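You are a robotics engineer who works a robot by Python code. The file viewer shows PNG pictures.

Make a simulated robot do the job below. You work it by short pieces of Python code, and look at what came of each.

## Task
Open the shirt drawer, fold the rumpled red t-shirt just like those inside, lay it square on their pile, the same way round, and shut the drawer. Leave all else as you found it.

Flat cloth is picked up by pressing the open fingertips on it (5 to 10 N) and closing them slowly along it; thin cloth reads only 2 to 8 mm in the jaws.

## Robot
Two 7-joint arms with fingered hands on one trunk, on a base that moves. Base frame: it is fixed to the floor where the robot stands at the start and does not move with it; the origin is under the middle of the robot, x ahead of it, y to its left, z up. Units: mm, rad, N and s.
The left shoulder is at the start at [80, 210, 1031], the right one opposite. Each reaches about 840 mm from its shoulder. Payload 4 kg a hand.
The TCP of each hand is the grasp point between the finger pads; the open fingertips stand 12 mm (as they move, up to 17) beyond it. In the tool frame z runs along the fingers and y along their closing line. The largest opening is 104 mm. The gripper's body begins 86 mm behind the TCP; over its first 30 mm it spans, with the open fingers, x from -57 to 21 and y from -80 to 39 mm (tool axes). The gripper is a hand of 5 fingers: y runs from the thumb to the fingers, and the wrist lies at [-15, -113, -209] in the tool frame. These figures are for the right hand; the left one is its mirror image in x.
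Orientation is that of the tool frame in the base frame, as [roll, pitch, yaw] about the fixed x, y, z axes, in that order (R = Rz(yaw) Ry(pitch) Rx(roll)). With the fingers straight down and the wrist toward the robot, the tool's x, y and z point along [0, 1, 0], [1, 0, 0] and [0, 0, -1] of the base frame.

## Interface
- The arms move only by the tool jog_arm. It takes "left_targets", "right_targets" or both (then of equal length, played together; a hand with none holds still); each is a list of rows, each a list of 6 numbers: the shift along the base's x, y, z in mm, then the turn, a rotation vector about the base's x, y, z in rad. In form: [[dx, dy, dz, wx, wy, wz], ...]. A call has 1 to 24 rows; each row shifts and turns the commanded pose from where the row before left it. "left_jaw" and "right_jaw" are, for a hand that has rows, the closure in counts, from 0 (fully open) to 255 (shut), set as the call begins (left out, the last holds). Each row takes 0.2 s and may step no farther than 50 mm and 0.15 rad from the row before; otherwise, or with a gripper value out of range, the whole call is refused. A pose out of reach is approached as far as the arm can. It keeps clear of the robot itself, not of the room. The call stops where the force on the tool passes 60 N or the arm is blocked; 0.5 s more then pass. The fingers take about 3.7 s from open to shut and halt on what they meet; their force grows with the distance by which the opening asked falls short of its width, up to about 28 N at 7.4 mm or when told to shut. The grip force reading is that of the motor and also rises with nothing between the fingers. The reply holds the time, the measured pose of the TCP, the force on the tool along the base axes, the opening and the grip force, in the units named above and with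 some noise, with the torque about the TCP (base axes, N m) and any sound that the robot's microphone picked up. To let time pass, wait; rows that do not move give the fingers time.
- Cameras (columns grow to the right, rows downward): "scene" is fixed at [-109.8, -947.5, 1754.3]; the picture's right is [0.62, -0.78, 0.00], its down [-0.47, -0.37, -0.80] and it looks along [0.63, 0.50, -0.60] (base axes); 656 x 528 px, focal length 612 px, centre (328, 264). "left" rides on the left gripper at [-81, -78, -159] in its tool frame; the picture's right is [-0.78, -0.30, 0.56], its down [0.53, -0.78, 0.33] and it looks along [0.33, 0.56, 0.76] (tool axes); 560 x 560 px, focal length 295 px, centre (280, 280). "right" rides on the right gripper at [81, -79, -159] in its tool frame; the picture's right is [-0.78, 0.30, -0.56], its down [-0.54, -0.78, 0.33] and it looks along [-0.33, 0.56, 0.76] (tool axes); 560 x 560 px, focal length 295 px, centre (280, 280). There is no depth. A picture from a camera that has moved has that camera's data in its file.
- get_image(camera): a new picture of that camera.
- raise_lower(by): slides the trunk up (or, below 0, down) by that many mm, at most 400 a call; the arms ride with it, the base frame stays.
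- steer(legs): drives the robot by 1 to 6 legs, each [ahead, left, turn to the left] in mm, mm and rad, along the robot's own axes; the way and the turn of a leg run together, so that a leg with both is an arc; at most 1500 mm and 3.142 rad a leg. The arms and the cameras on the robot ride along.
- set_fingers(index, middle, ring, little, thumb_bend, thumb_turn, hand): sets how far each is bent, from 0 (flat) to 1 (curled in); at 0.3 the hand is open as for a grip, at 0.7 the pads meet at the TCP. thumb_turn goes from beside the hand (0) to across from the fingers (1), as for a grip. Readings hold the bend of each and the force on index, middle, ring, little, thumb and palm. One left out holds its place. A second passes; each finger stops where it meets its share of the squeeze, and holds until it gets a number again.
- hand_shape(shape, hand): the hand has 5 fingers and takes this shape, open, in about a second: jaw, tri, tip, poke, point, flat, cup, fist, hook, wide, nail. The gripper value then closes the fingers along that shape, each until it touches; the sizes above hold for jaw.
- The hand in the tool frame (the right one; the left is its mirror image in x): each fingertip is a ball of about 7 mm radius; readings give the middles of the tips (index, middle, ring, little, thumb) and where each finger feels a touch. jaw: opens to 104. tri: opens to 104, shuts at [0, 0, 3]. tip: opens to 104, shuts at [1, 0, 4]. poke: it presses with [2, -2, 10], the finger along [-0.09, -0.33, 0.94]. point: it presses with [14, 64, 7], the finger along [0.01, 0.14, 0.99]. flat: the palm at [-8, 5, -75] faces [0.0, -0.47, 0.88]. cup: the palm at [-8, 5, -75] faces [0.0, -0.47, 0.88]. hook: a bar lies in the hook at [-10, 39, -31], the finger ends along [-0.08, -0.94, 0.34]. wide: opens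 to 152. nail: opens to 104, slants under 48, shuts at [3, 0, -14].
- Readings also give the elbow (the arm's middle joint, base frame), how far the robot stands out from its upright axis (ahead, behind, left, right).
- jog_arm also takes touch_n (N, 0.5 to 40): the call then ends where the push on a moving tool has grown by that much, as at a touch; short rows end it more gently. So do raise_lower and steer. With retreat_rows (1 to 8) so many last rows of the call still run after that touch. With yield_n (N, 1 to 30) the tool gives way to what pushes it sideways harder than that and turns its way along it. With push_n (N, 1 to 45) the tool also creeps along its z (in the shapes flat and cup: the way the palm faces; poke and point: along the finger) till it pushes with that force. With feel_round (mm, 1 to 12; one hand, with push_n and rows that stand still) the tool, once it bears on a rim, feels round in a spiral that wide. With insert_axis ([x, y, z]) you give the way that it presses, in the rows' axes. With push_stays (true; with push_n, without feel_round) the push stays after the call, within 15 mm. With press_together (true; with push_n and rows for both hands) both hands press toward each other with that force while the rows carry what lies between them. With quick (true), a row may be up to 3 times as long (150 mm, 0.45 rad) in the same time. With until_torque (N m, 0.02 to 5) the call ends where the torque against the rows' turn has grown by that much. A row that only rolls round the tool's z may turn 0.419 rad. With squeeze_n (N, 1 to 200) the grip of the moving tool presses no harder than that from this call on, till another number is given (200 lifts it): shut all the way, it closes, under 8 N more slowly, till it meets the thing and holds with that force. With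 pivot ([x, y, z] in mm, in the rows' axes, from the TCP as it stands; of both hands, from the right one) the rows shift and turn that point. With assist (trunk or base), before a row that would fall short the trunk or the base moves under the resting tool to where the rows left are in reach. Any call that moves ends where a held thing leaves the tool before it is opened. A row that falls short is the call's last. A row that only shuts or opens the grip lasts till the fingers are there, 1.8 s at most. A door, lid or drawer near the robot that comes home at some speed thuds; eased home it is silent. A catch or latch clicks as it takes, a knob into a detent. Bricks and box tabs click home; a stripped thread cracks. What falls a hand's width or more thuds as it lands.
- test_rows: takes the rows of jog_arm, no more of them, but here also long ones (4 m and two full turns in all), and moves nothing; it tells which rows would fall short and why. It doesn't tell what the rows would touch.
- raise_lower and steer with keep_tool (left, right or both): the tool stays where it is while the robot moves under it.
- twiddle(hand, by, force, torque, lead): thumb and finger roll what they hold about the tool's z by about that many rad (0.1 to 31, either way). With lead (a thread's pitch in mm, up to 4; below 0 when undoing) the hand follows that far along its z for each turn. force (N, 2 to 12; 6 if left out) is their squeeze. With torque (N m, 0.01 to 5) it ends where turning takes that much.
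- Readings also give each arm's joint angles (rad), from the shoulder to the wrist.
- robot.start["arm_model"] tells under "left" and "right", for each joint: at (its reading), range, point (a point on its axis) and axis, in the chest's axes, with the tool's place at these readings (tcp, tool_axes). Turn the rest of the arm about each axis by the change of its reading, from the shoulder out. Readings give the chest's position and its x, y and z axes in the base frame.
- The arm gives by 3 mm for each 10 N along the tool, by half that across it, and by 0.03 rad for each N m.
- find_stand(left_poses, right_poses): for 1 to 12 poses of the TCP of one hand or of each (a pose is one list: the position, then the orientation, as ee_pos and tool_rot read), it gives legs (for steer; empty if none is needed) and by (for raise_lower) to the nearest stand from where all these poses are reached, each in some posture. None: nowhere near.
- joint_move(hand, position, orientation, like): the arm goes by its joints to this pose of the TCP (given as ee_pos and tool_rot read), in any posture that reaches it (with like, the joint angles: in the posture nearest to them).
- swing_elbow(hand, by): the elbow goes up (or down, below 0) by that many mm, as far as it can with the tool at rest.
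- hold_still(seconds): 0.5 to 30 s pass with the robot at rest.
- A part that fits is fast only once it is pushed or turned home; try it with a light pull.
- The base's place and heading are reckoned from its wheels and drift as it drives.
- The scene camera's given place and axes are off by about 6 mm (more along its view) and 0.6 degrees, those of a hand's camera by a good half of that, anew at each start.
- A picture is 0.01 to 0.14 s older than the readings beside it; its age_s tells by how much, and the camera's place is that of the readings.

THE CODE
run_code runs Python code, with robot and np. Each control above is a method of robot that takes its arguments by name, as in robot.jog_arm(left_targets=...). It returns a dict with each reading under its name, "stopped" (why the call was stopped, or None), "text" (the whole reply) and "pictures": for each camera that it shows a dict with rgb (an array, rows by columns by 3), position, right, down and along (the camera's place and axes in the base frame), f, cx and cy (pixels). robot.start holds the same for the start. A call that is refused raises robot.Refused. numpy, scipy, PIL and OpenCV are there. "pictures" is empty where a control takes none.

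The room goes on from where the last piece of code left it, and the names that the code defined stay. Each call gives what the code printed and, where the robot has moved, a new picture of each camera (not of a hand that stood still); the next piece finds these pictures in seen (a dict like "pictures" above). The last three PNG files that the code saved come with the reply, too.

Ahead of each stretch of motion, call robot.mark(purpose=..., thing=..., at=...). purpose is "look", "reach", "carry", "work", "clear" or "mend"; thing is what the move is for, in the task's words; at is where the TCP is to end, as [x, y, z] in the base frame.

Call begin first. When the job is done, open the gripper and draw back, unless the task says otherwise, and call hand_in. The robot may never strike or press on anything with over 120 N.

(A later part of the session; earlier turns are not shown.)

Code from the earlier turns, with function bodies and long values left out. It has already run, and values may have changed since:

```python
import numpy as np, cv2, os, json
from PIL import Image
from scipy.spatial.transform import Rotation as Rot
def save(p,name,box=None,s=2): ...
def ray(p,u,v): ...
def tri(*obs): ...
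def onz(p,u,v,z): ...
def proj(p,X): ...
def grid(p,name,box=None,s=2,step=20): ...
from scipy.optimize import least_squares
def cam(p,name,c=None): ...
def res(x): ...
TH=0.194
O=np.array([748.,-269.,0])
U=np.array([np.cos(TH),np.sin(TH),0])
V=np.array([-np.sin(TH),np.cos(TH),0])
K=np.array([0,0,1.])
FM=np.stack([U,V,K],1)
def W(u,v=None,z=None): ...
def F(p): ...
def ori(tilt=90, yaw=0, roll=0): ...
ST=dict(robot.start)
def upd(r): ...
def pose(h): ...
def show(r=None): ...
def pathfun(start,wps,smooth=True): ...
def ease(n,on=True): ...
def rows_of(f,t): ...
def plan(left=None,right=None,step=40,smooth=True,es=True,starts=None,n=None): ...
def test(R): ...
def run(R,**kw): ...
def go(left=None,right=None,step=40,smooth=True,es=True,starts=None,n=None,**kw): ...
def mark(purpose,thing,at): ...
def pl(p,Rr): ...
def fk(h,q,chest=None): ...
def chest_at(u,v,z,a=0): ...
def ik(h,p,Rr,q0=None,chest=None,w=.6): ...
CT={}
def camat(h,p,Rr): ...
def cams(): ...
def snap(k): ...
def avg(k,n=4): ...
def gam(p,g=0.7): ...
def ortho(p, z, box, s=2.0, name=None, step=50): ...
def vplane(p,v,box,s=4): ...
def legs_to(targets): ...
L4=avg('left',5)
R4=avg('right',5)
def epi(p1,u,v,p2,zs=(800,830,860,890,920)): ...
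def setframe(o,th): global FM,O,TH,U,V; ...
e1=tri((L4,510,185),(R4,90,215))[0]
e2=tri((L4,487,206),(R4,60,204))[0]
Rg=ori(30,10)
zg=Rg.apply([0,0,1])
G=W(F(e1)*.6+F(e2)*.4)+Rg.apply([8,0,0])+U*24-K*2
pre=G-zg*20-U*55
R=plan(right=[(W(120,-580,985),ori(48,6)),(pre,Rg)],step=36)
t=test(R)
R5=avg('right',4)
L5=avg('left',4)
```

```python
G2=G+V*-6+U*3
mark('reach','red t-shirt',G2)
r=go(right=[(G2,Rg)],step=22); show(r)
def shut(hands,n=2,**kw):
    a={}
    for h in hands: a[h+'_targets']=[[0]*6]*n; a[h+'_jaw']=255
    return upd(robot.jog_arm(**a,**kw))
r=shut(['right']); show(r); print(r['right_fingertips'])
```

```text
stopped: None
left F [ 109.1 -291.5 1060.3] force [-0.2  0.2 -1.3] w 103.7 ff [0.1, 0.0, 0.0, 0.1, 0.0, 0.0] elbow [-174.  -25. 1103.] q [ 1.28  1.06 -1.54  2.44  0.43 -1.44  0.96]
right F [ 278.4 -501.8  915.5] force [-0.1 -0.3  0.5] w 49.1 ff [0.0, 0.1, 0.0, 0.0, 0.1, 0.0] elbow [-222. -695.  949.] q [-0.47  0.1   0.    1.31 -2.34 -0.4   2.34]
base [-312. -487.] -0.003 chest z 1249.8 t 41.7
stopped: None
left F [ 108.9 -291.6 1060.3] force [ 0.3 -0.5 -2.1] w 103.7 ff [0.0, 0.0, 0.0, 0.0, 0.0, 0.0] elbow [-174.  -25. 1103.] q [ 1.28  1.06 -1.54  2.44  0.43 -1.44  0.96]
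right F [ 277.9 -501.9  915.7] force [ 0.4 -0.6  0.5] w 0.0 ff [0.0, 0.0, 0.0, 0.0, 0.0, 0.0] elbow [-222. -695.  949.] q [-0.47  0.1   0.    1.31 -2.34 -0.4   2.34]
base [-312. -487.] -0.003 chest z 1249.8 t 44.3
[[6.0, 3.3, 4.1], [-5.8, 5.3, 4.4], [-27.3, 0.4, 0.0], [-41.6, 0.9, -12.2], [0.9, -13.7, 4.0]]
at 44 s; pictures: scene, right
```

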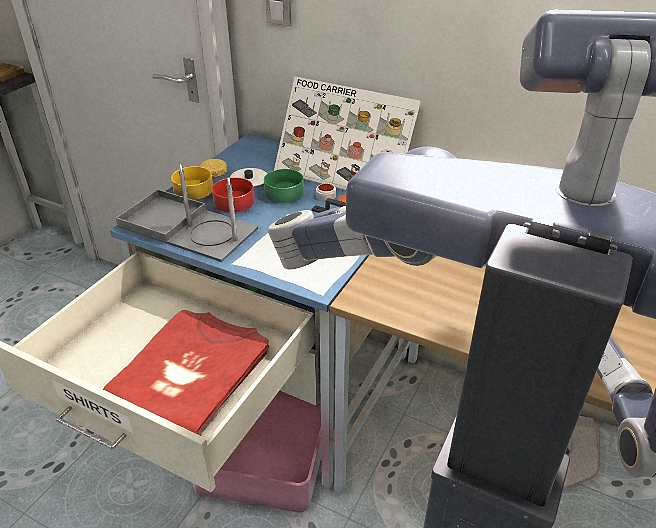

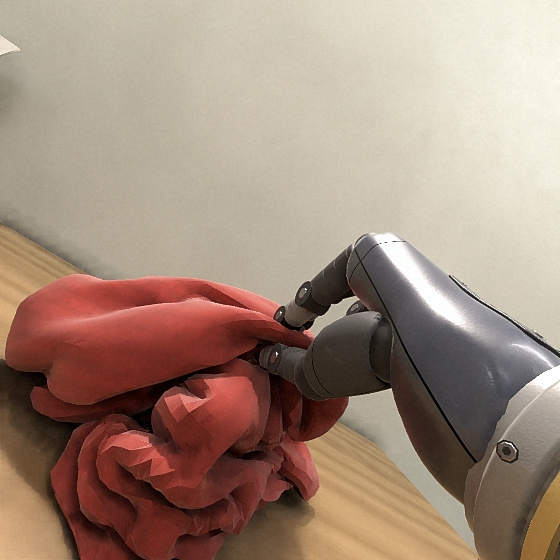

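```python
print(ST['right_finger_force'])
def lookpose(h,campos,target,px=None,roll=0):
    # tool pose that puts the camera at campos (F) and the target (F) at pixel px
    px=px or ((390,230) if h=='left' else (170,230))
    def mk(x):
        Rr=ori(x[0],x[1],roll); p=W(campos)-Rr.apply(CT[h][0]); return p,Rr
    d=np.array(target,float)-campos
    x0=[34+np.degrees(np.arctan2(-d[2],np.hypot(d[0],d[1]))),np.degrees(np.arctan2(d[1],d[0]))]
    def rs(x):
        c=camat(h,*mk(x)); t=W(target)-c['position']; return (ray(c,*px)[1]-t/np.linalg.norm(t))*100
    s=least_squares(rs,x0); print('look',h,'tilt,yaw',s.x.round(),'tcp',F(mk(s.x)[0]).round())
    return mk(s.x)
Lp=lookpose('left',(-120,-170,1270),(280,-540,1230),(400,250))
q,e,J=ik('left',*Lp); print(q.round(2),e,F(J[3]).round(),proj(camat('left',*Lp),W([[280,-540,800],[280,-540,1250],[280,-540,1700]])).round())
R=plan(right=[(W(285,-515,1100),ori(30,10)),(W(280,-540,1600),ori(20,15))],left=[Lp],step=36); t=test(R)
```

```text
27.9
look left tilt,yaw [ 32. -41.] tcp [  68. -222. 1253.]
[ 1.5   0.66 -0.51  2.12  1.94 -1.33 -0.5 ] 0.005258099151618691 [-227. -111. 1001.] [[552. 469.]
 [393. 240.]
 [250.  34.]]
every row is in reach
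left fingertips at the last pose, as now bent (base frame): [[879.0, -495.0, 1301.0], [888.0, -481.0, 1301.0], [895.0, -465.0, 1304.0], [887.0, -443.0, 1312.0], [827.0, -457.0, 1202.0]]
right fingertips at the last pose, as now bent (base frame): [[1121.0, -741.0, 1601.0], [1127.0, -752.0, 1603.0], [1131.0, -774.0, 1601.0], [1127.0, -792.0, 1605.0], [1118.0, -748.0, 1586.0]]
at 44 s; pictures: scene
```

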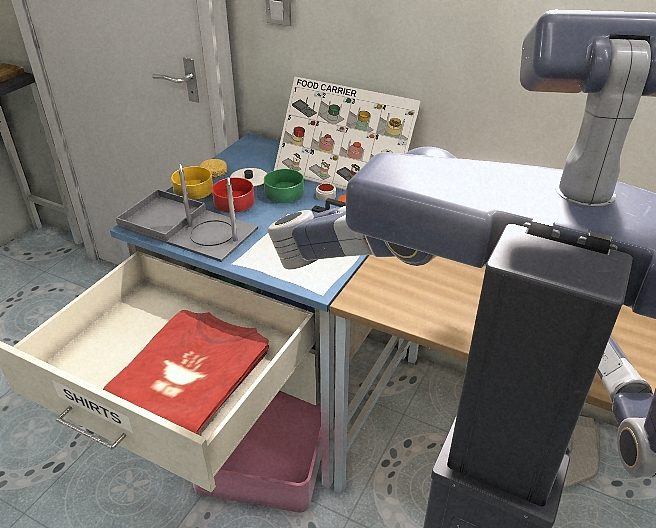

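```python
mark('work','red t-shirt (lift to unfurl)',W(280,-540,1600))
r=run(R); show(r); print(r['right_fingertips'])
```

```text
stopped: None
left F [  68.2 -221.1 1252.9] force [-1.3 -0.1 -0.7] w 103.7 ff [0.0, 0.0, 0.0, 0.1, 0.1, 0.0] elbow [-248. -102. 1009.] q [ 1.6   0.7  -0.62  2.13  1.99 -1.26 -0.52]
right F [ 280.6 -540.4 1599.8] force [ 0.1 -0.5 -1.7] w 0.0 ff [0.0, 0.0, 0.1, 0.1, 0.0, 0.0] elbow [  55. -617. 1265.] q [-0.29  1.69 -0.    1.4  -0.03 -1.22  0.  ]
base [-312. -487.] -0.003 chest z 1249.5 t 49.5
[[6.0, 3.3, 4.1], [-5.8, 5.3, 4.4], [-27.3, 0.4, 0.0], [-41.6, 0.9, -12.2], [0.9, -13.7, 4.0]]
at 50 s; pictures: scene, right, left
```

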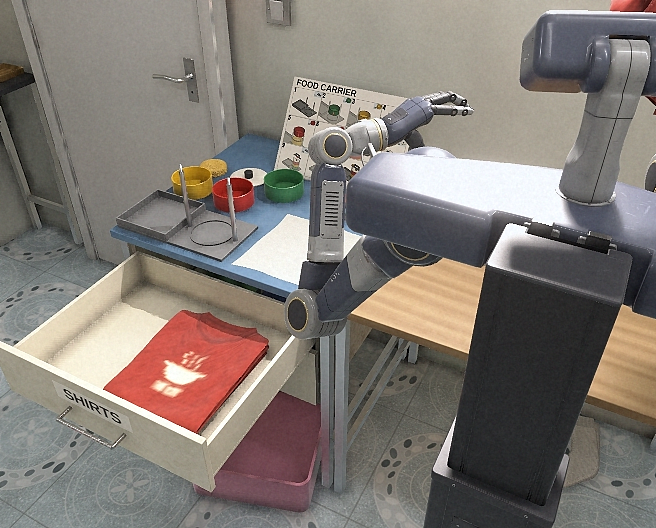

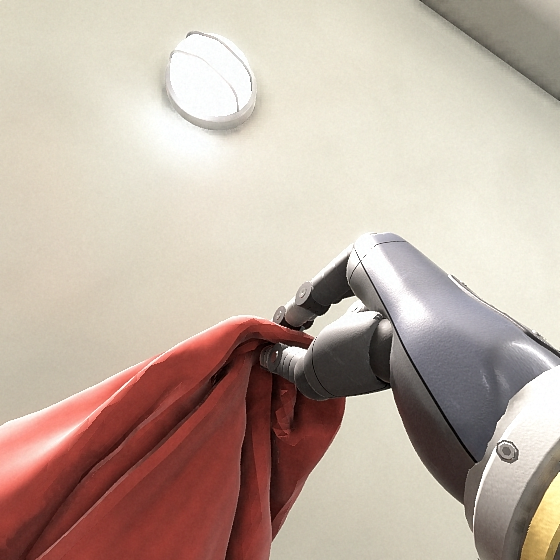

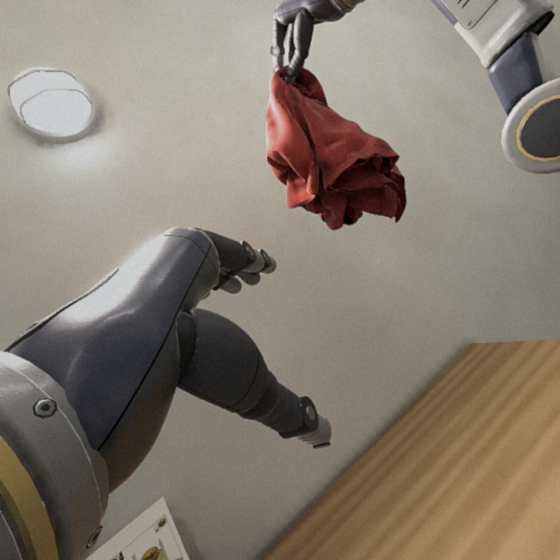

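```python
def upright(p,center,half=(300,300),s=2.,name=None,step=50,g=.7):
    # view on the vertical plane through center (F) facing the camera; returns image
    c=W(center); d=c-p['position']; d[2]=0; d/=np.linalg.norm(d); rt=np.cross(d,K)
    a=(np.arange(int(2*half[0]*s))+.5)/s-half[0]; b=half[1]-(np.arange(int(2*half[1]*s))+.5)/s
    X=c+a[None,:,None]*rt+b[:,None,None]*K; m=proj(p,X).astype(np.float32)
    im=cv2.remap(gam(p,g)['rgb'],m[...,0],m[...,1],cv2.INTER_CUBIC)
    if step:
        for z in range(int(np.ceil((center[2]-half[1])/step))*step,int(center[2]+half[1]),step):
            y=int((center[2]+half[1]-z)*s); cv2.putText(im,str(z),(2,y+4),0,.42,(0,0,255),1)
            for x in range(-(half[0]//step)*step,half[0],step): cv2.circle(im,(int((x+half[0])*s),y),1,(0,255,255),-1)
        for x in range(-(half[0]//step)*step,half[0],step): cv2.putText(im,str(x),(int((x+half[0])*s)-10,12),0,.42,(0,0,255),1)
    if name: Image.fromarray(im).save(name)
    return im
L6=avg('left',6)
upright(L6,(280,-540,1400),(220,240),2.5,'a.png',g=.6)
```

```text
at 50 s; pictures: a.png
```

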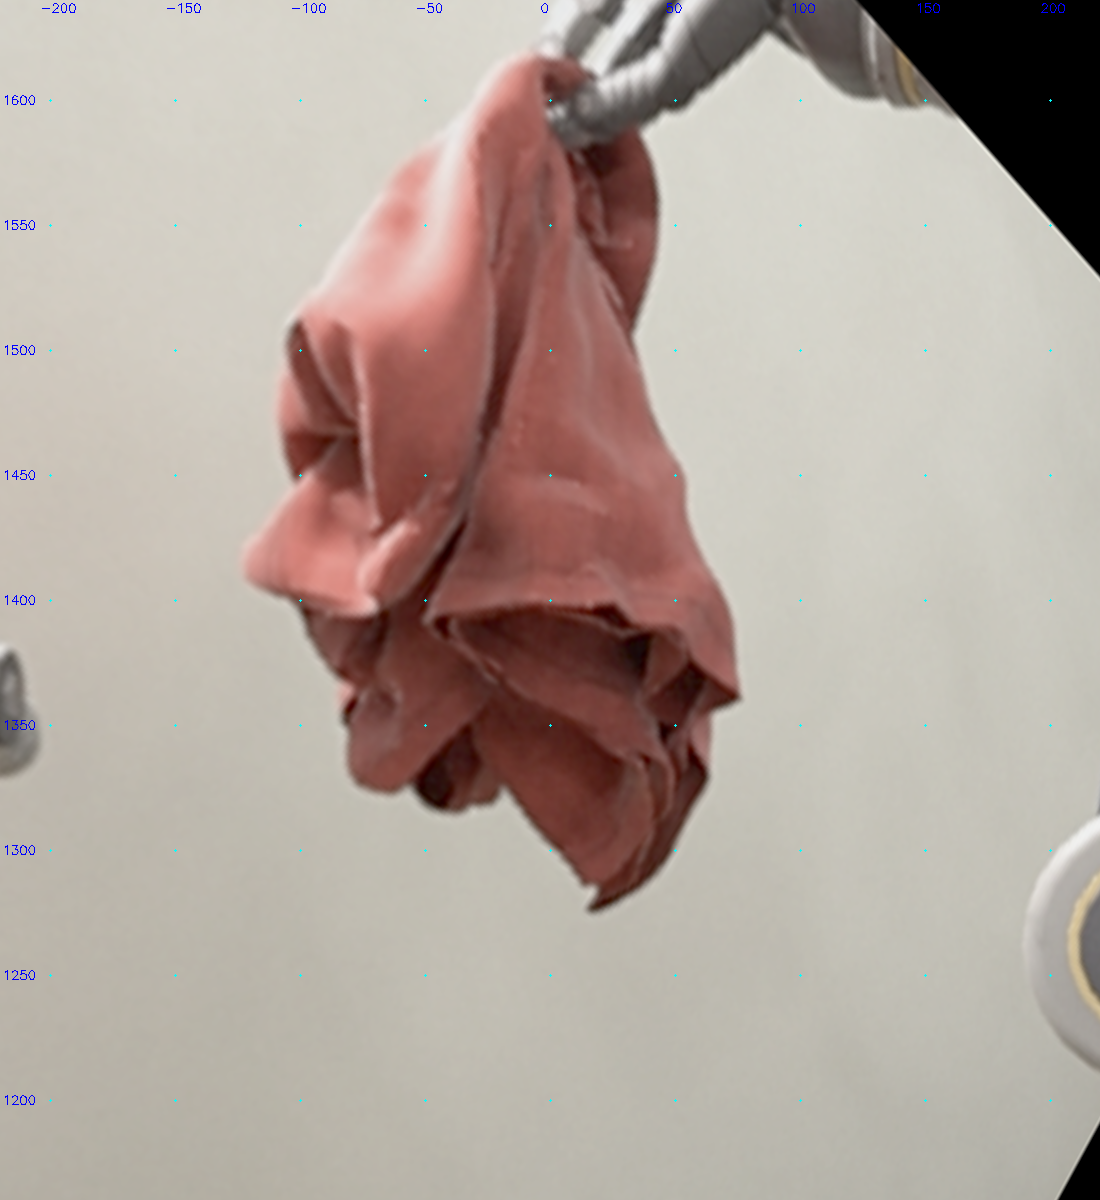

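```python
tip0=np.array([268,-552,1277.])
Rl=ori(30,-42,-90); zl=Rl.apply([0,0,1])
pre=W(tip0)-zl*175+K*5
q,e,J=ik('left',pre,Rl); print(F(pre),q.round(2),e,F(J[3]).round(),proj(camat('left',pre,Rl),W([tip0,[280,-540,1600]])).round())
R=plan(left=[(pre,Rl)],step=36); t=test(R)
if 'every row' in t['text']:
    mark('reach','red t-shirt hem corner',pre); r=run(R,left_jaw=60); show(r)
    L7=avg('left',5); upright(L7,(280,-540,1400),(200,200),2.8,'a.png',g=.6)
```

```text
[ 213.92202598 -385.56510965 1282.        ] [ 0.7   0.7  -0.58  2.05  0.98 -1.    1.41] 0.00818479718001538 [ -98. -155. 1009.] [[364. 366.]
 [724. 158.]]
every row is in reach
left fingertips at the last pose, as now bent (base frame): [[1078.0, -584.0, 1289.0], [1080.0, -584.0, 1272.0], [1079.0, -580.0, 1255.0], [1067.0, -565.0, 1240.0], [975.0, -638.0, 1282.0]]
stopped: None
left F [ 214.1 -386.2 1282.5] force [-1.3  3.2  0.7] w 80.3 ff [0.0, 0.0, 0.0, 0.1, 0.1, 0.1] elbow [-115.  -97. 1041.] q [ 0.93  0.85 -0.88  2.06  1.01 -0.82  1.57]
right F [ 280.6 -541.  1599.8] force [ 0.4 -0.9 -1.7] w 0.0 ff [0.0, 0.1, 0.0, 0.0, 0.0, 0.1] elbow [  56. -616. 1266.] q [-0.29  1.69 -0.    1.4  -0.03 -1.22  0.  ]
base [-312. -487.] -0.003 chest z 1249.3 t 53.4
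at 53 s; pictures: scene, left, a.png
```

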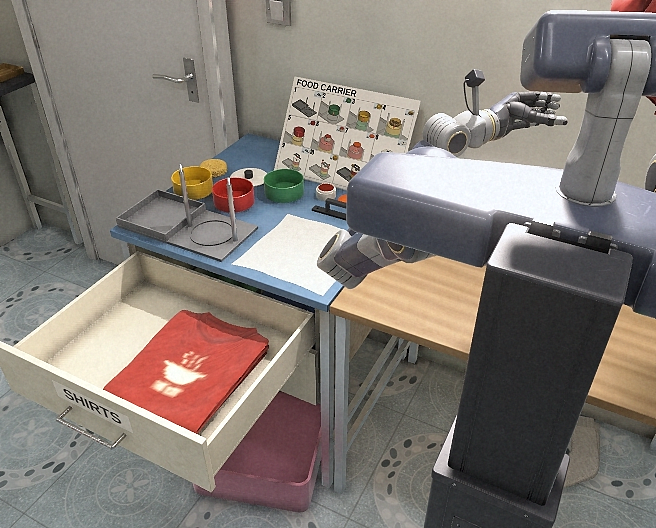

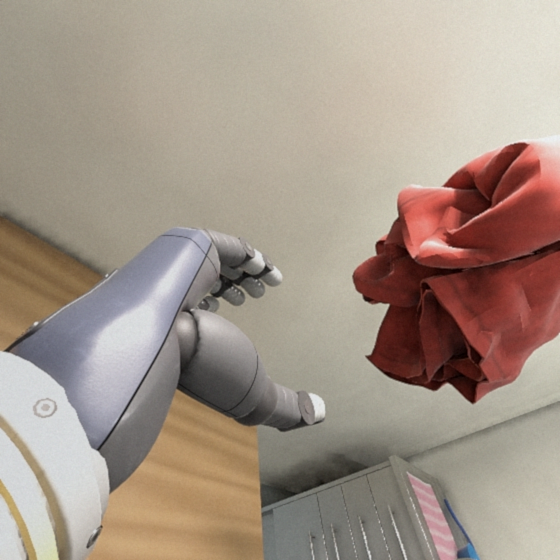

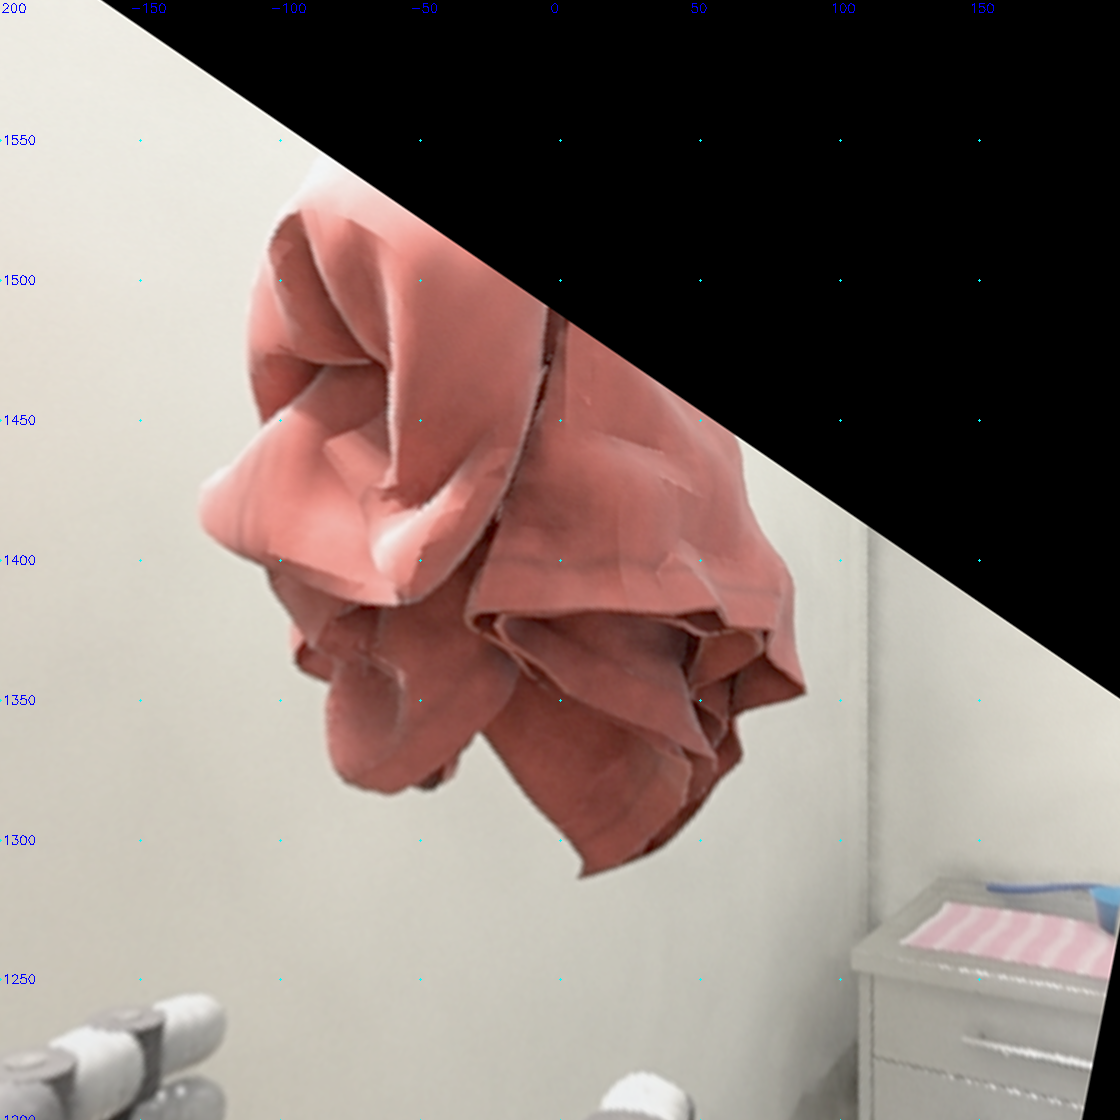

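```python
def upx(p,center,a,z):
    c=W(center); d=c-p['position']; d[2]=0; d/=np.linalg.norm(d); rt=np.cross(d,K)
    X=c+a*rt; X[2]=z; return (p,*proj(p,X))
cen=(280,-540,1400)
for n,(a,b) in dict(tip=((15,1276),(7,1287)),rtip=((76,1361),(87.5,1352.5)),lfold=((-49,1391),(-33,1379)),side=((-20,1327),(-28,1338)),nose=((-123,1414),(-129,1418)),lob=((-65,1323),(-62,1317))).items():
    x,e=tri(upx(L6,cen,*a),upx(L7,cen,*b)); print(n,F(x).round(),e)
upright(L7,(280,-540,1340),(100,80),6,'a.png',g=.5,step=20)
```

```text
tip [ 297. -579. 1277.] [0.7, 0.7]
rtip [ 197. -557. 1353.] [0.6, 0.6]
lfold [ 257. -461. 1376.] [0.3, 0.3]
side [ 334. -561. 1333.] [1.1, 1.1]
nose [ 357. -447. 1413.] [0.5, 0.5]
lob [ 308. -481. 1321.] [0.5, 0.5]
at 53 s; pictures: a.png
```

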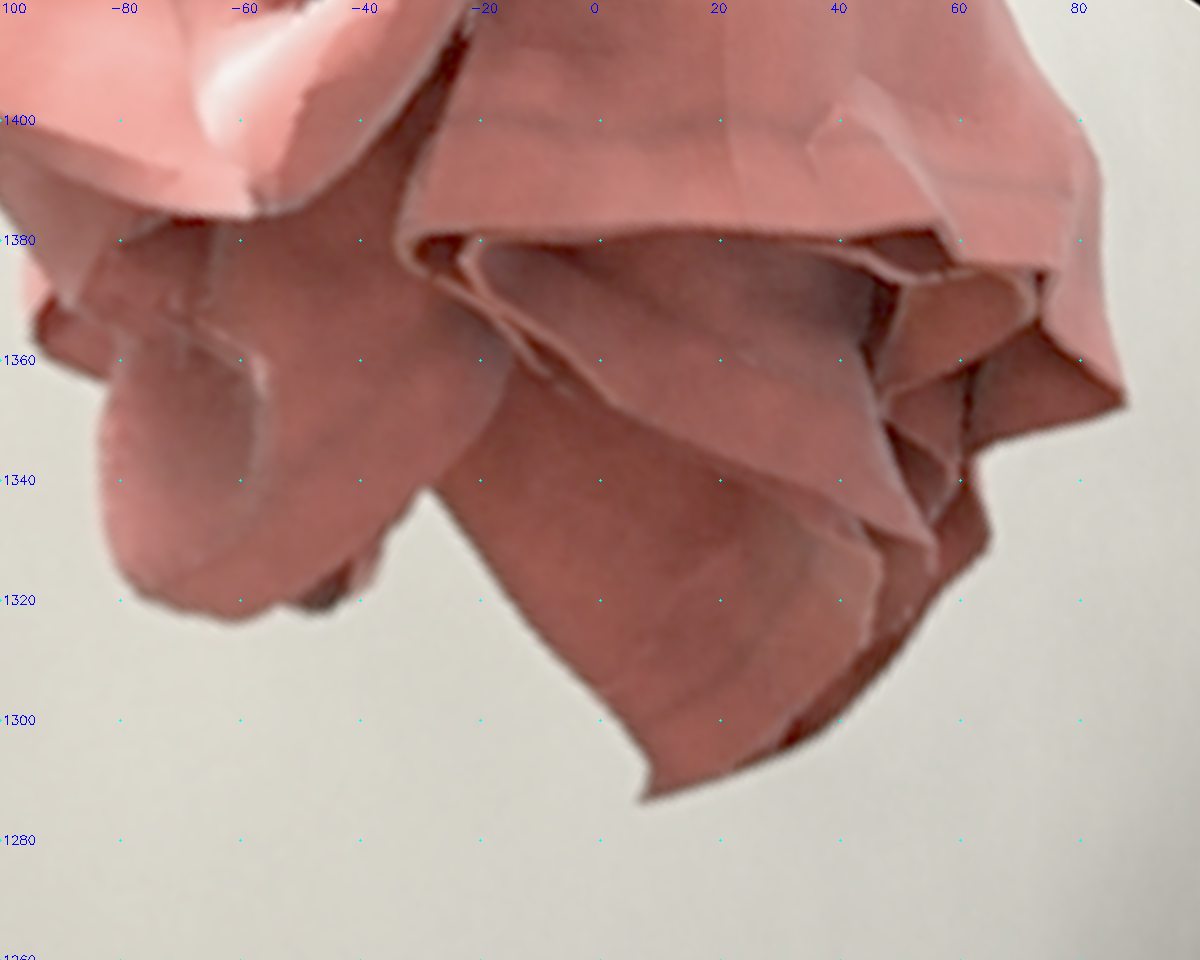

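```python
def orz(zdir,ydir):
    z=np.array(zdir,float); z/=np.linalg.norm(z); y=np.array(ydir,float); y-=z*(y@z); y/=np.linalg.norm(y)
    return Rot.from_matrix(FM@np.stack([np.cross(y,z),y,z],1))
def dirv(az,el=0): a,e=np.radians([az,el]); return np.array([np.cos(a)*np.cos(e),np.sin(a)*np.cos(e),np.sin(e)])
pr,Rr=pose('right'); turn=Rot.from_euler('z',-40,degrees=True)
tip1=F(pr+turn.apply(W(297,-579,1277)-pr)); print(tip1)
Rl=orz(dirv(-24,20),dirv(66)); zl=Rl.apply([0,0,1])
G=W(tip1)+K*23; pre=G-zl*80-K*6
for pp in(pre,G):
    q,e,J=ik('left',pp,Rl); print(F(pp),q.round(2),e,F(J[3]).round())
R=plan(left=[(pre,Rl)],right=[(pr,turn*Rr)],step=26); t=test(R)
if 'every row' in t['text']:
    mark('reach','red t-shirt hem corner',pre); r=run(R,left_jaw=100); show(r)
    L8=avg('left',5); print(proj(L8,W(tip1)))
    save(gam(L8,.55),'a.png',box=(220,150,560,490),s=3)
```

```text
[ 268.72409667 -580.62485536 1277.        ]
[ 200.04794264 -550.04826159 1266.63838853] [-0.13  1.03 -1.32  1.69 -0.91 -1.82  2.98] 0.005588416690397751 [  25. -293. 1089.]
[ 268.72409667 -580.62485536 1300.        ] [-0.26  1.08 -1.07  1.42 -0.9  -1.58  2.98] 0.008803367838218338 [  26. -330. 1099.]
left hand would fall short: row 11, 12 (row 11: the arm would meet the other arm; short by 9.0 mm and 0.052 rad; the last pose is in reach with the trunk moved by 50.0 mm; with assist the robot looks for a place from which the rows are in reach)
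left fingertips at the last pose, as now bent (base frame): [[1054.0, -728.0, 1273.0], [1059.0, -730.0, 1257.0], [1061.0, -728.0, 1241.0], [1053.0, -729.0, 1222.0], [1032.0, -819.0, 1267.0]]
right fingertips at the last pose, as now bent (base frame): [[1125.0, -744.0, 1601.0], [1124.0, -756.0, 1603.0], [1112.0, -776.0, 1601.0], [1098.0, -787.0, 1605.0], [1119.0, -748.0, 1586.0]]
at 53 s; pictures: scene
```

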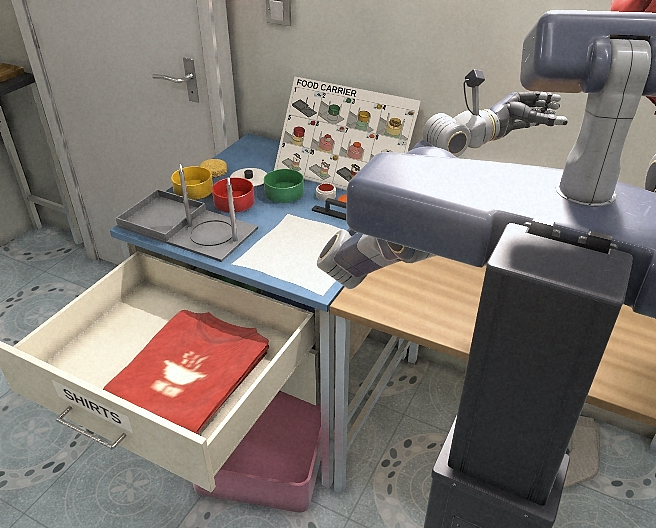

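```python
pr,Rr=pose('right'); turn=Rot.from_euler('z',52,degrees=True)
tip1=F(pr+turn.apply(W(297,-579,1277)-pr)); print(tip1)
Rl=orz(dirv(-90,22),dirv(0)); zl=Rl.apply([0,0,1])
G=W(tip1)+K*23; pre=G-zl*105
for pp in(pre,G):
    q,e,J=ik('left',pp,Rl); print(F(pp),q.round(2),e,F(J[3]).round())
R=plan(left=[(pre,Rl)],right=[(pr,turn*Rr)],step=26); t=test(R)
if 'every row' in t['text']:
    mark('reach','red t-shirt hem corner',pre); r=run(R,left_jaw=100); show(r)
    L8=avg('left',5); print(proj(L8,W(tip1)))
    save(gam(L8,.55),'a.png',box=(220,150,560,490),s=3)
```

```text
[ 320.67740213 -551.48331797 1277.        ]
[ 320.67740213 -454.12901325 1260.66630769] [ 0.31  0.76 -0.45  1.35  1.83 -0.67  0.6 ] 0.007593353610969265 [ -48. -213. 1019.]
[ 320.67740213 -551.48331797 1300.        ] [ 0.16  0.89 -0.57  1.34  1.64 -0.42  0.82] 0.009397158182448325 [ -12. -236. 1046.]
every row is in reach
left fingertips at the last pose, as now bent (base frame): [[1188.0, -650.0, 1268.0], [1190.0, -656.0, 1253.0], [1192.0, -658.0, 1236.0], [1188.0, -651.0, 1217.0], [1097.0, -667.0, 1262.0]]
right fingertips at the last pose, as now bent (base frame): [[1114.0, -743.0, 1601.0], [1126.0, -744.0, 1603.0], [1146.0, -755.0, 1601.0], [1157.0, -769.0, 1605.0], [1118.0, -749.0, 1586.0]]
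stopped: None
left F [ 321.3 -453.9 1260.7] force [-2.   3.8  0.3] w 64.4 ff [0.1, 0.1, 0.0, 0.0, 0.1, 0.0] elbow [ -50. -185. 1030.] q [ 0.43  0.8  -0.64  1.36  1.97 -0.58  0.55]
right F [ 281.2 -540.5 1599. ] force [-1.6 -0.9  0.6] w 0.0 ff [0.1, 0.0, 0.0, 0.0, 0.0, 0.0] elbow [  59. -669. 1316.] q [-0.08  1.85  0.47  0.8   1.   -1.39 -0.64]
base [-312. -487.] -0.003 chest z 1249.8 t 56.9
[319.24684775 366.24603152]
at 57 s; pictures: scene, right, left, a.png
```

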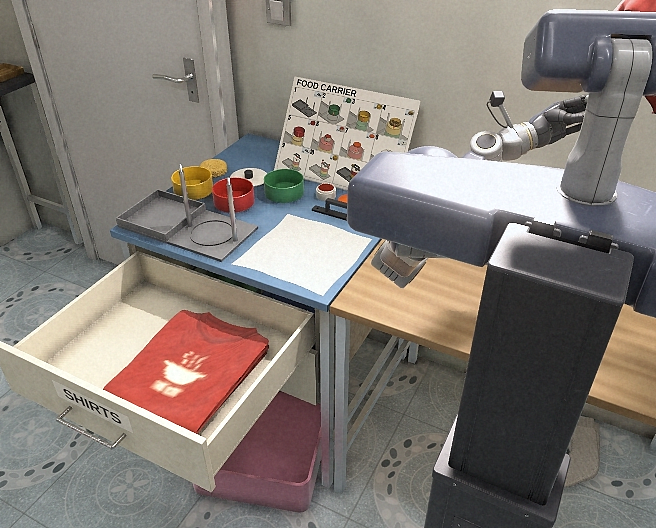

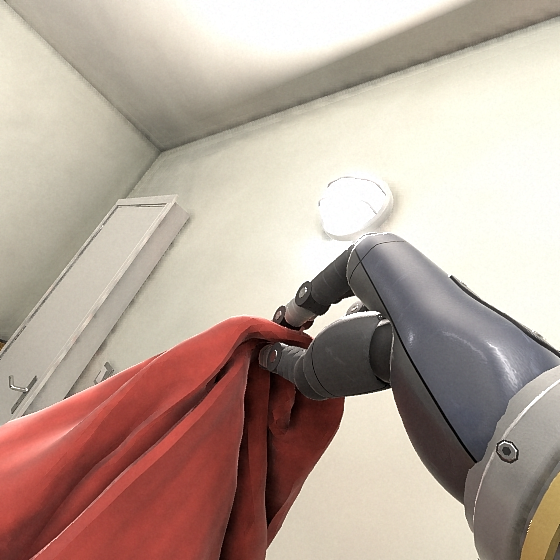

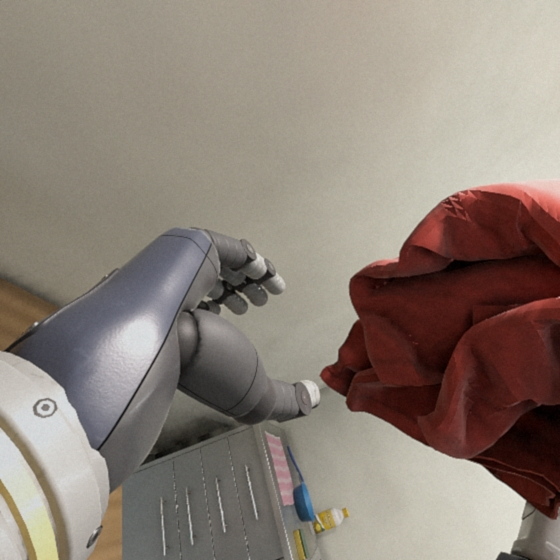

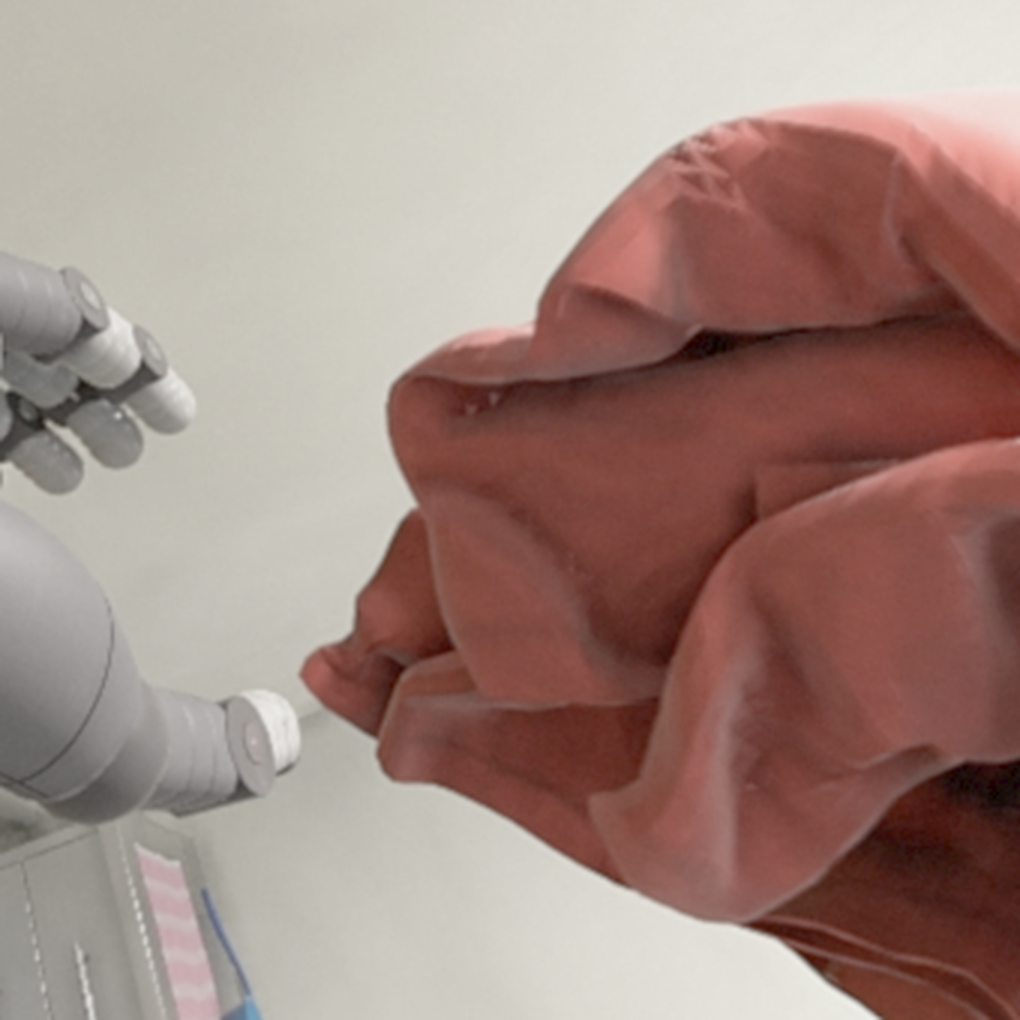

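```python
G=W(316,-551,1298)
mark('reach','red t-shirt hem corner',G)
r=go(left=[(G-zl*30-K*6,Rl),(G,Rl)],step=24); show(r)
L9=snap('left')
r=shut(['left']); show(r); print(r['left_fingertips'],r['left_finger_force'])
save(gam(L9,.55),'a.png',box=(180,200,460,480),s=3)
```

```text
stopped: None
left F [ 315.6 -551.6 1298.4] force [-0.8  4.1  0.2] w 64.4 ff [0.1, 0.1, 0.0, 0.0, 0.1, 0.0] elbow [  -9. -198. 1064.] q [ 0.3   0.95 -0.82  1.37  1.82 -0.28  0.8 ]
right F [ 281.3 -541.1 1599.4] force [-0.9 -0.9  0.4] w 0.0 ff [0.0, 0.0, 0.1, 0.0, 0.0, 0.0] elbow [  59. -669. 1316.] q [-0.08  1.85  0.47  0.8   1.   -1.39 -0.64]
base [-312. -487.] -0.003 chest z 1249.5 t 59.1
stopped: None
left F [ 315.7 -551.  1298.2] force [-0.5  4.2  0.7] w 0.0 ff [0.0, 0.1, 0.0, 0.1, 0.0, 0.0] elbow [  -9. -198. 1064.] q [ 0.3   0.95 -0.82  1.37  1.82 -0.28  0.8 ]
right F [ 281.3 -540.9 1599.5] force [-0.9 -1.2  0.5] w 0.0 ff [0.1, 0.1, 0.0, 0.0, 0.1, 0.1] elbow [  59. -669. 1316.] q [-0.08  1.85  0.47  0.8   1.   -1.39 -0.64]
base [-312. -487.] -0.003 chest z 1249.5 t 62.4
[[-5.9, 5.4, 5.1], [6.8, 5.0, 4.8], [27.9, 0.0, 1.1], [42.7, 2.2, -11.8], [-1.3, -8.9, 3.2]] 27.9
at 62 s; pictures: scene, left, a.png
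```

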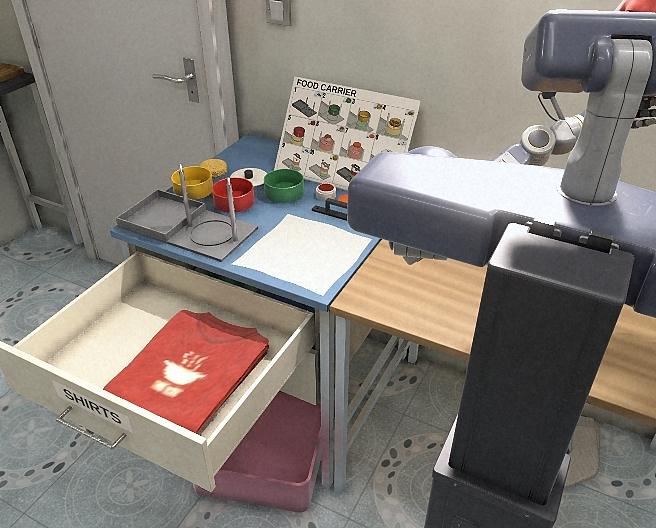

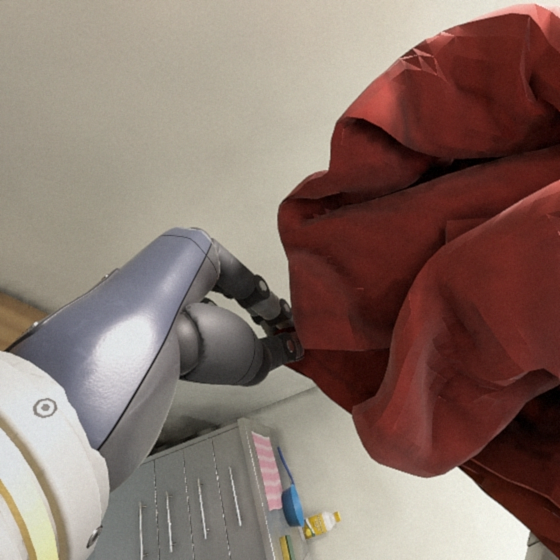

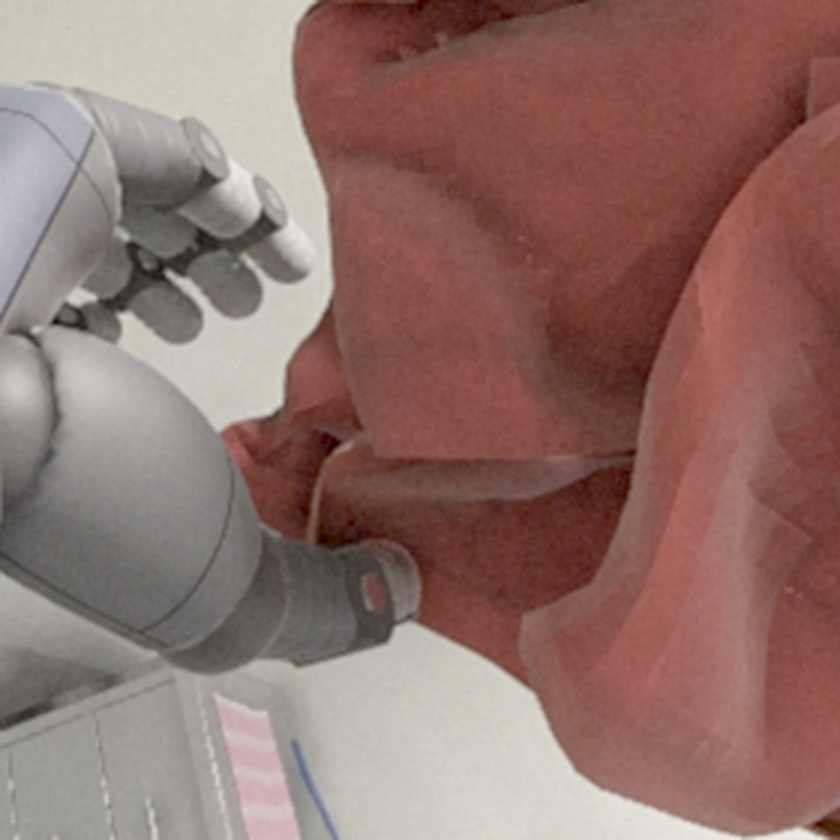

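```python
L10=avg('left',4); save(gam(L10,.5),'a.png',box=(220,260,380,420),s=6)
Lw=[(W(316,-490,1310),Rl),(W(300,-400,1440),orz(dirv(-65,5),dirv(25,30))),(W(290,-400,1590),ori(15,-35,-35))]
Rw=[(W(285,-600,1560),ori(22,60)),(W(290,-650,1440),ori(28,48))]
R=plan(left=Lw,right=Rw,step=32); t=test(R)
pl_=pose('left')[0]+np.cumsum(R['left'][:,:3],0); pr_=pose('right')[0]+np.cumsum(R['right'][:,:3],0); print(np.linalg.norm(pl_-pr_,axis=1).round())
```

```text
every row is in reach
left fingertips at the last pose, as now bent (base frame): [[1107.0, -614.0, 1597.0], [1111.0, -605.0, 1590.0], [1113.0, -589.0, 1575.0], [1109.0, -570.0, 1570.0], [1102.0, -615.0, 1583.0]]
right fingertips at the last pose, as now bent (base frame): [[1144.0, -847.0, 1441.0], [1156.0, -852.0, 1442.0], [1171.0, -869.0, 1441.0], [1177.0, -885.0, 1447.0], [1144.0, -856.0, 1427.0]]
[300. 294. 288. 280. 273. 266. 259. 253. 247. 242. 238. 237. 242. 252.
 268. 283. 292.]
at 63 s; pictures: scene, a.png
```

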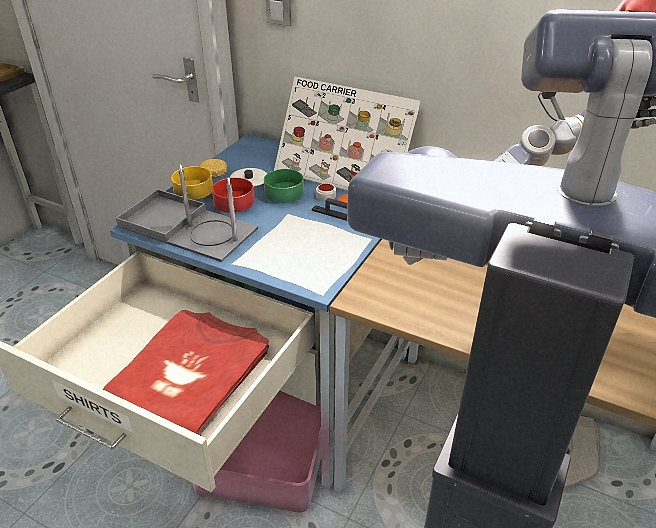

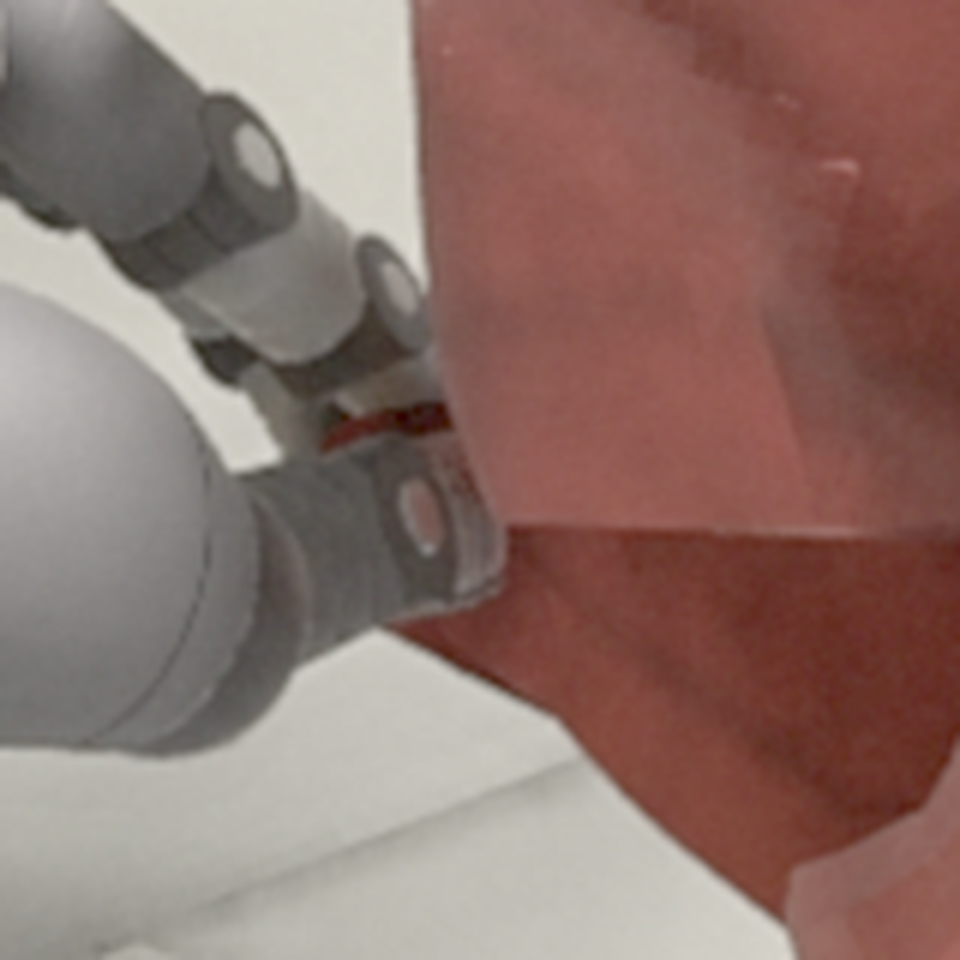

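```python
mark('work','red t-shirt (raise hem corner)',Lw[-1][0])
r=run(R); show(r); print(r['left_fingertips'])
```

```text
stopped: None
left F [ 289.1 -400.3 1590.8] force [-3.5  1.1 -2.7] w 0.0 ff [0.0, 0.1, 0.1, 0.0, 0.1, 0.0] elbow [ 1.000e+00 -1.010e+02  1.315e+03] q [ 0.61  1.84 -0.71  1.43  0.8  -0.77  1.26]
right F [ 289.  -650.1 1440.5] force [-1.1 -1.   1.9] w 0.0 ff [0.0, 0.0, 0.0, 0.0, 0.1, 0.1] elbow [  61. -696. 1186.] q [ 0.02  1.41  0.49  1.38  0.9  -1.58 -0.59]
base [-312. -487.] -0.003 chest z 1250.2 t 67.4
[[-6.4, 6.3, 4.8], [6.8, 5.0, 4.8], [27.9, 0.0, 1.1], [42.7, 2.2, -11.8], [-2.8, -9.0, 3.9]]
at 67 s; pictures: scene, right, left
```

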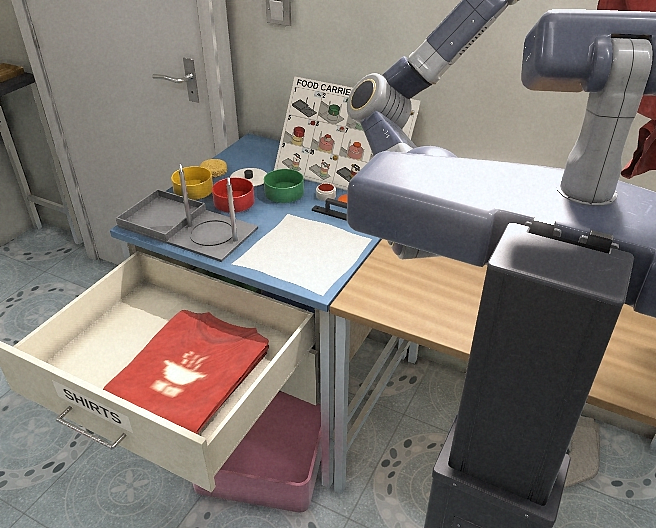

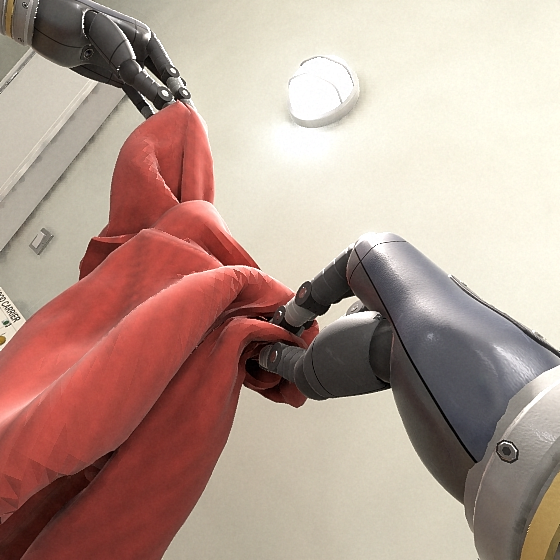

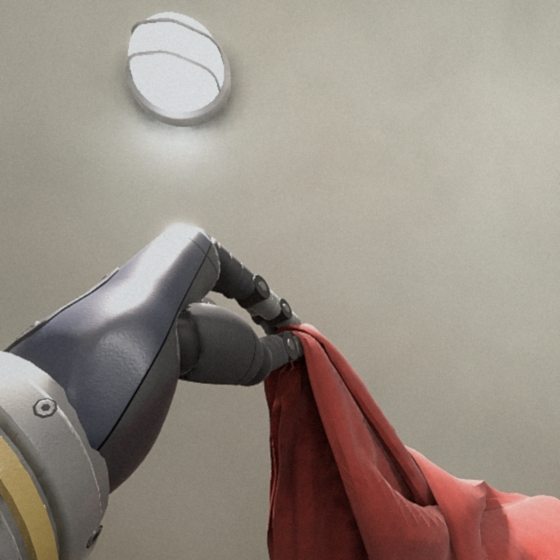

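```python
Rp=lookpose('right',(-110,-790,1270),(290,-400,1230),(160,250))
pr,Rr=pose('right'); zr=Rr.apply([0,0,1])
Lp=(W(285,-400,1670),ori(12,-35,-35))
R=plan(right=[(pr-zr*70+K*-15,ori(32,48)),Rp],left=[Lp],step=34); t=test(R)
if 'every row' in t['text']:
    mark('clear','red t-shirt (let go of first hold)',Rp[0])
    r=upd(robot.jog_arm(right_targets=[[0]*6],right_jaw=80)); show(r)
    r=run(R); show(r); print(r['left_fingertips'])
    r=upd(robot.hold_still(seconds=1.0))
    R11=avg('right',5); upright(R11,(290,-400,1250),(330,470),1.4,'a.png',g=.7,step=100)
```

```text
look right tilt,yaw [32. 42.] tcp [  77. -735. 1251.]
every row is in reach
left fingertips at the last pose, as now bent (base frame): [[1103.0, -613.0, 1677.0], [1107.0, -605.0, 1670.0], [1109.0, -589.0, 1655.0], [1104.0, -570.0, 1649.0], [1097.0, -616.0, 1663.0]]
right fingertips at the last pose, as now bent (base frame): [[952.0, -968.0, 1251.0], [963.0, -974.0, 1252.0], [976.0, -992.0, 1252.0], [981.0, -1009.0, 1258.0], [950.0, -977.0, 1238.0]]
stopped: None
left F [ 289.6 -400.  1590.4] force [-2.6  2.1 -2.8] w 0.0 ff [0.1, 0.1, 0.0, 0.0, 0.1, 0.0] elbow [ 1.000e+00 -1.010e+02  1.314e+03] q [ 0.61  1.84 -0.71  1.43  0.8  -0.77  1.26]
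right F [ 289.1 -650.  1440.6] force [-0.7 -1.7  2.2] w 73.3 ff [0.1, 0.0, 0.0, 0.0, 0.1, 0.0] elbow [  61. -696. 1186.] q [ 0.02  1.41  0.49  1.38  0.9  -1.58 -0.59]
base [-312. -487.] -0.003 chest z 1250.2 t 72.0
stopped: None
left F [ 285.7 -399.7 1670.3] force [-4.   2.6 -1.8] w 0.0 ff [0.1, 0.0, 0.0, 0.1, 0.0, 0.1] elbow [  33. -167. 1338.] q [ 0.38  1.93 -0.48  1.19  0.71 -0.91  1.02]
right F [  77.2 -734.7 1250.8] force [-0.5 -1.8  1.9] w 72.2 ff [0.0, 0.1, 0.1, 0.0, 0.0, 0.1] elbow [ -95. -779.  994.] q [ 0.57  0.61  0.46  2.16  1.6  -1.77 -0.39]
base [-312. -487.] -0.003 chest z 1249.9 t 76.3
[[-6.4, 6.3, 4.8], [6.8, 5.0, 4.8], [27.0, -1.2, 1.1], [42.7, 2.2, -11.8], [-2.8, -9.0, 3.9]]
at 78 s; pictures: scene, right, left, a.png
```

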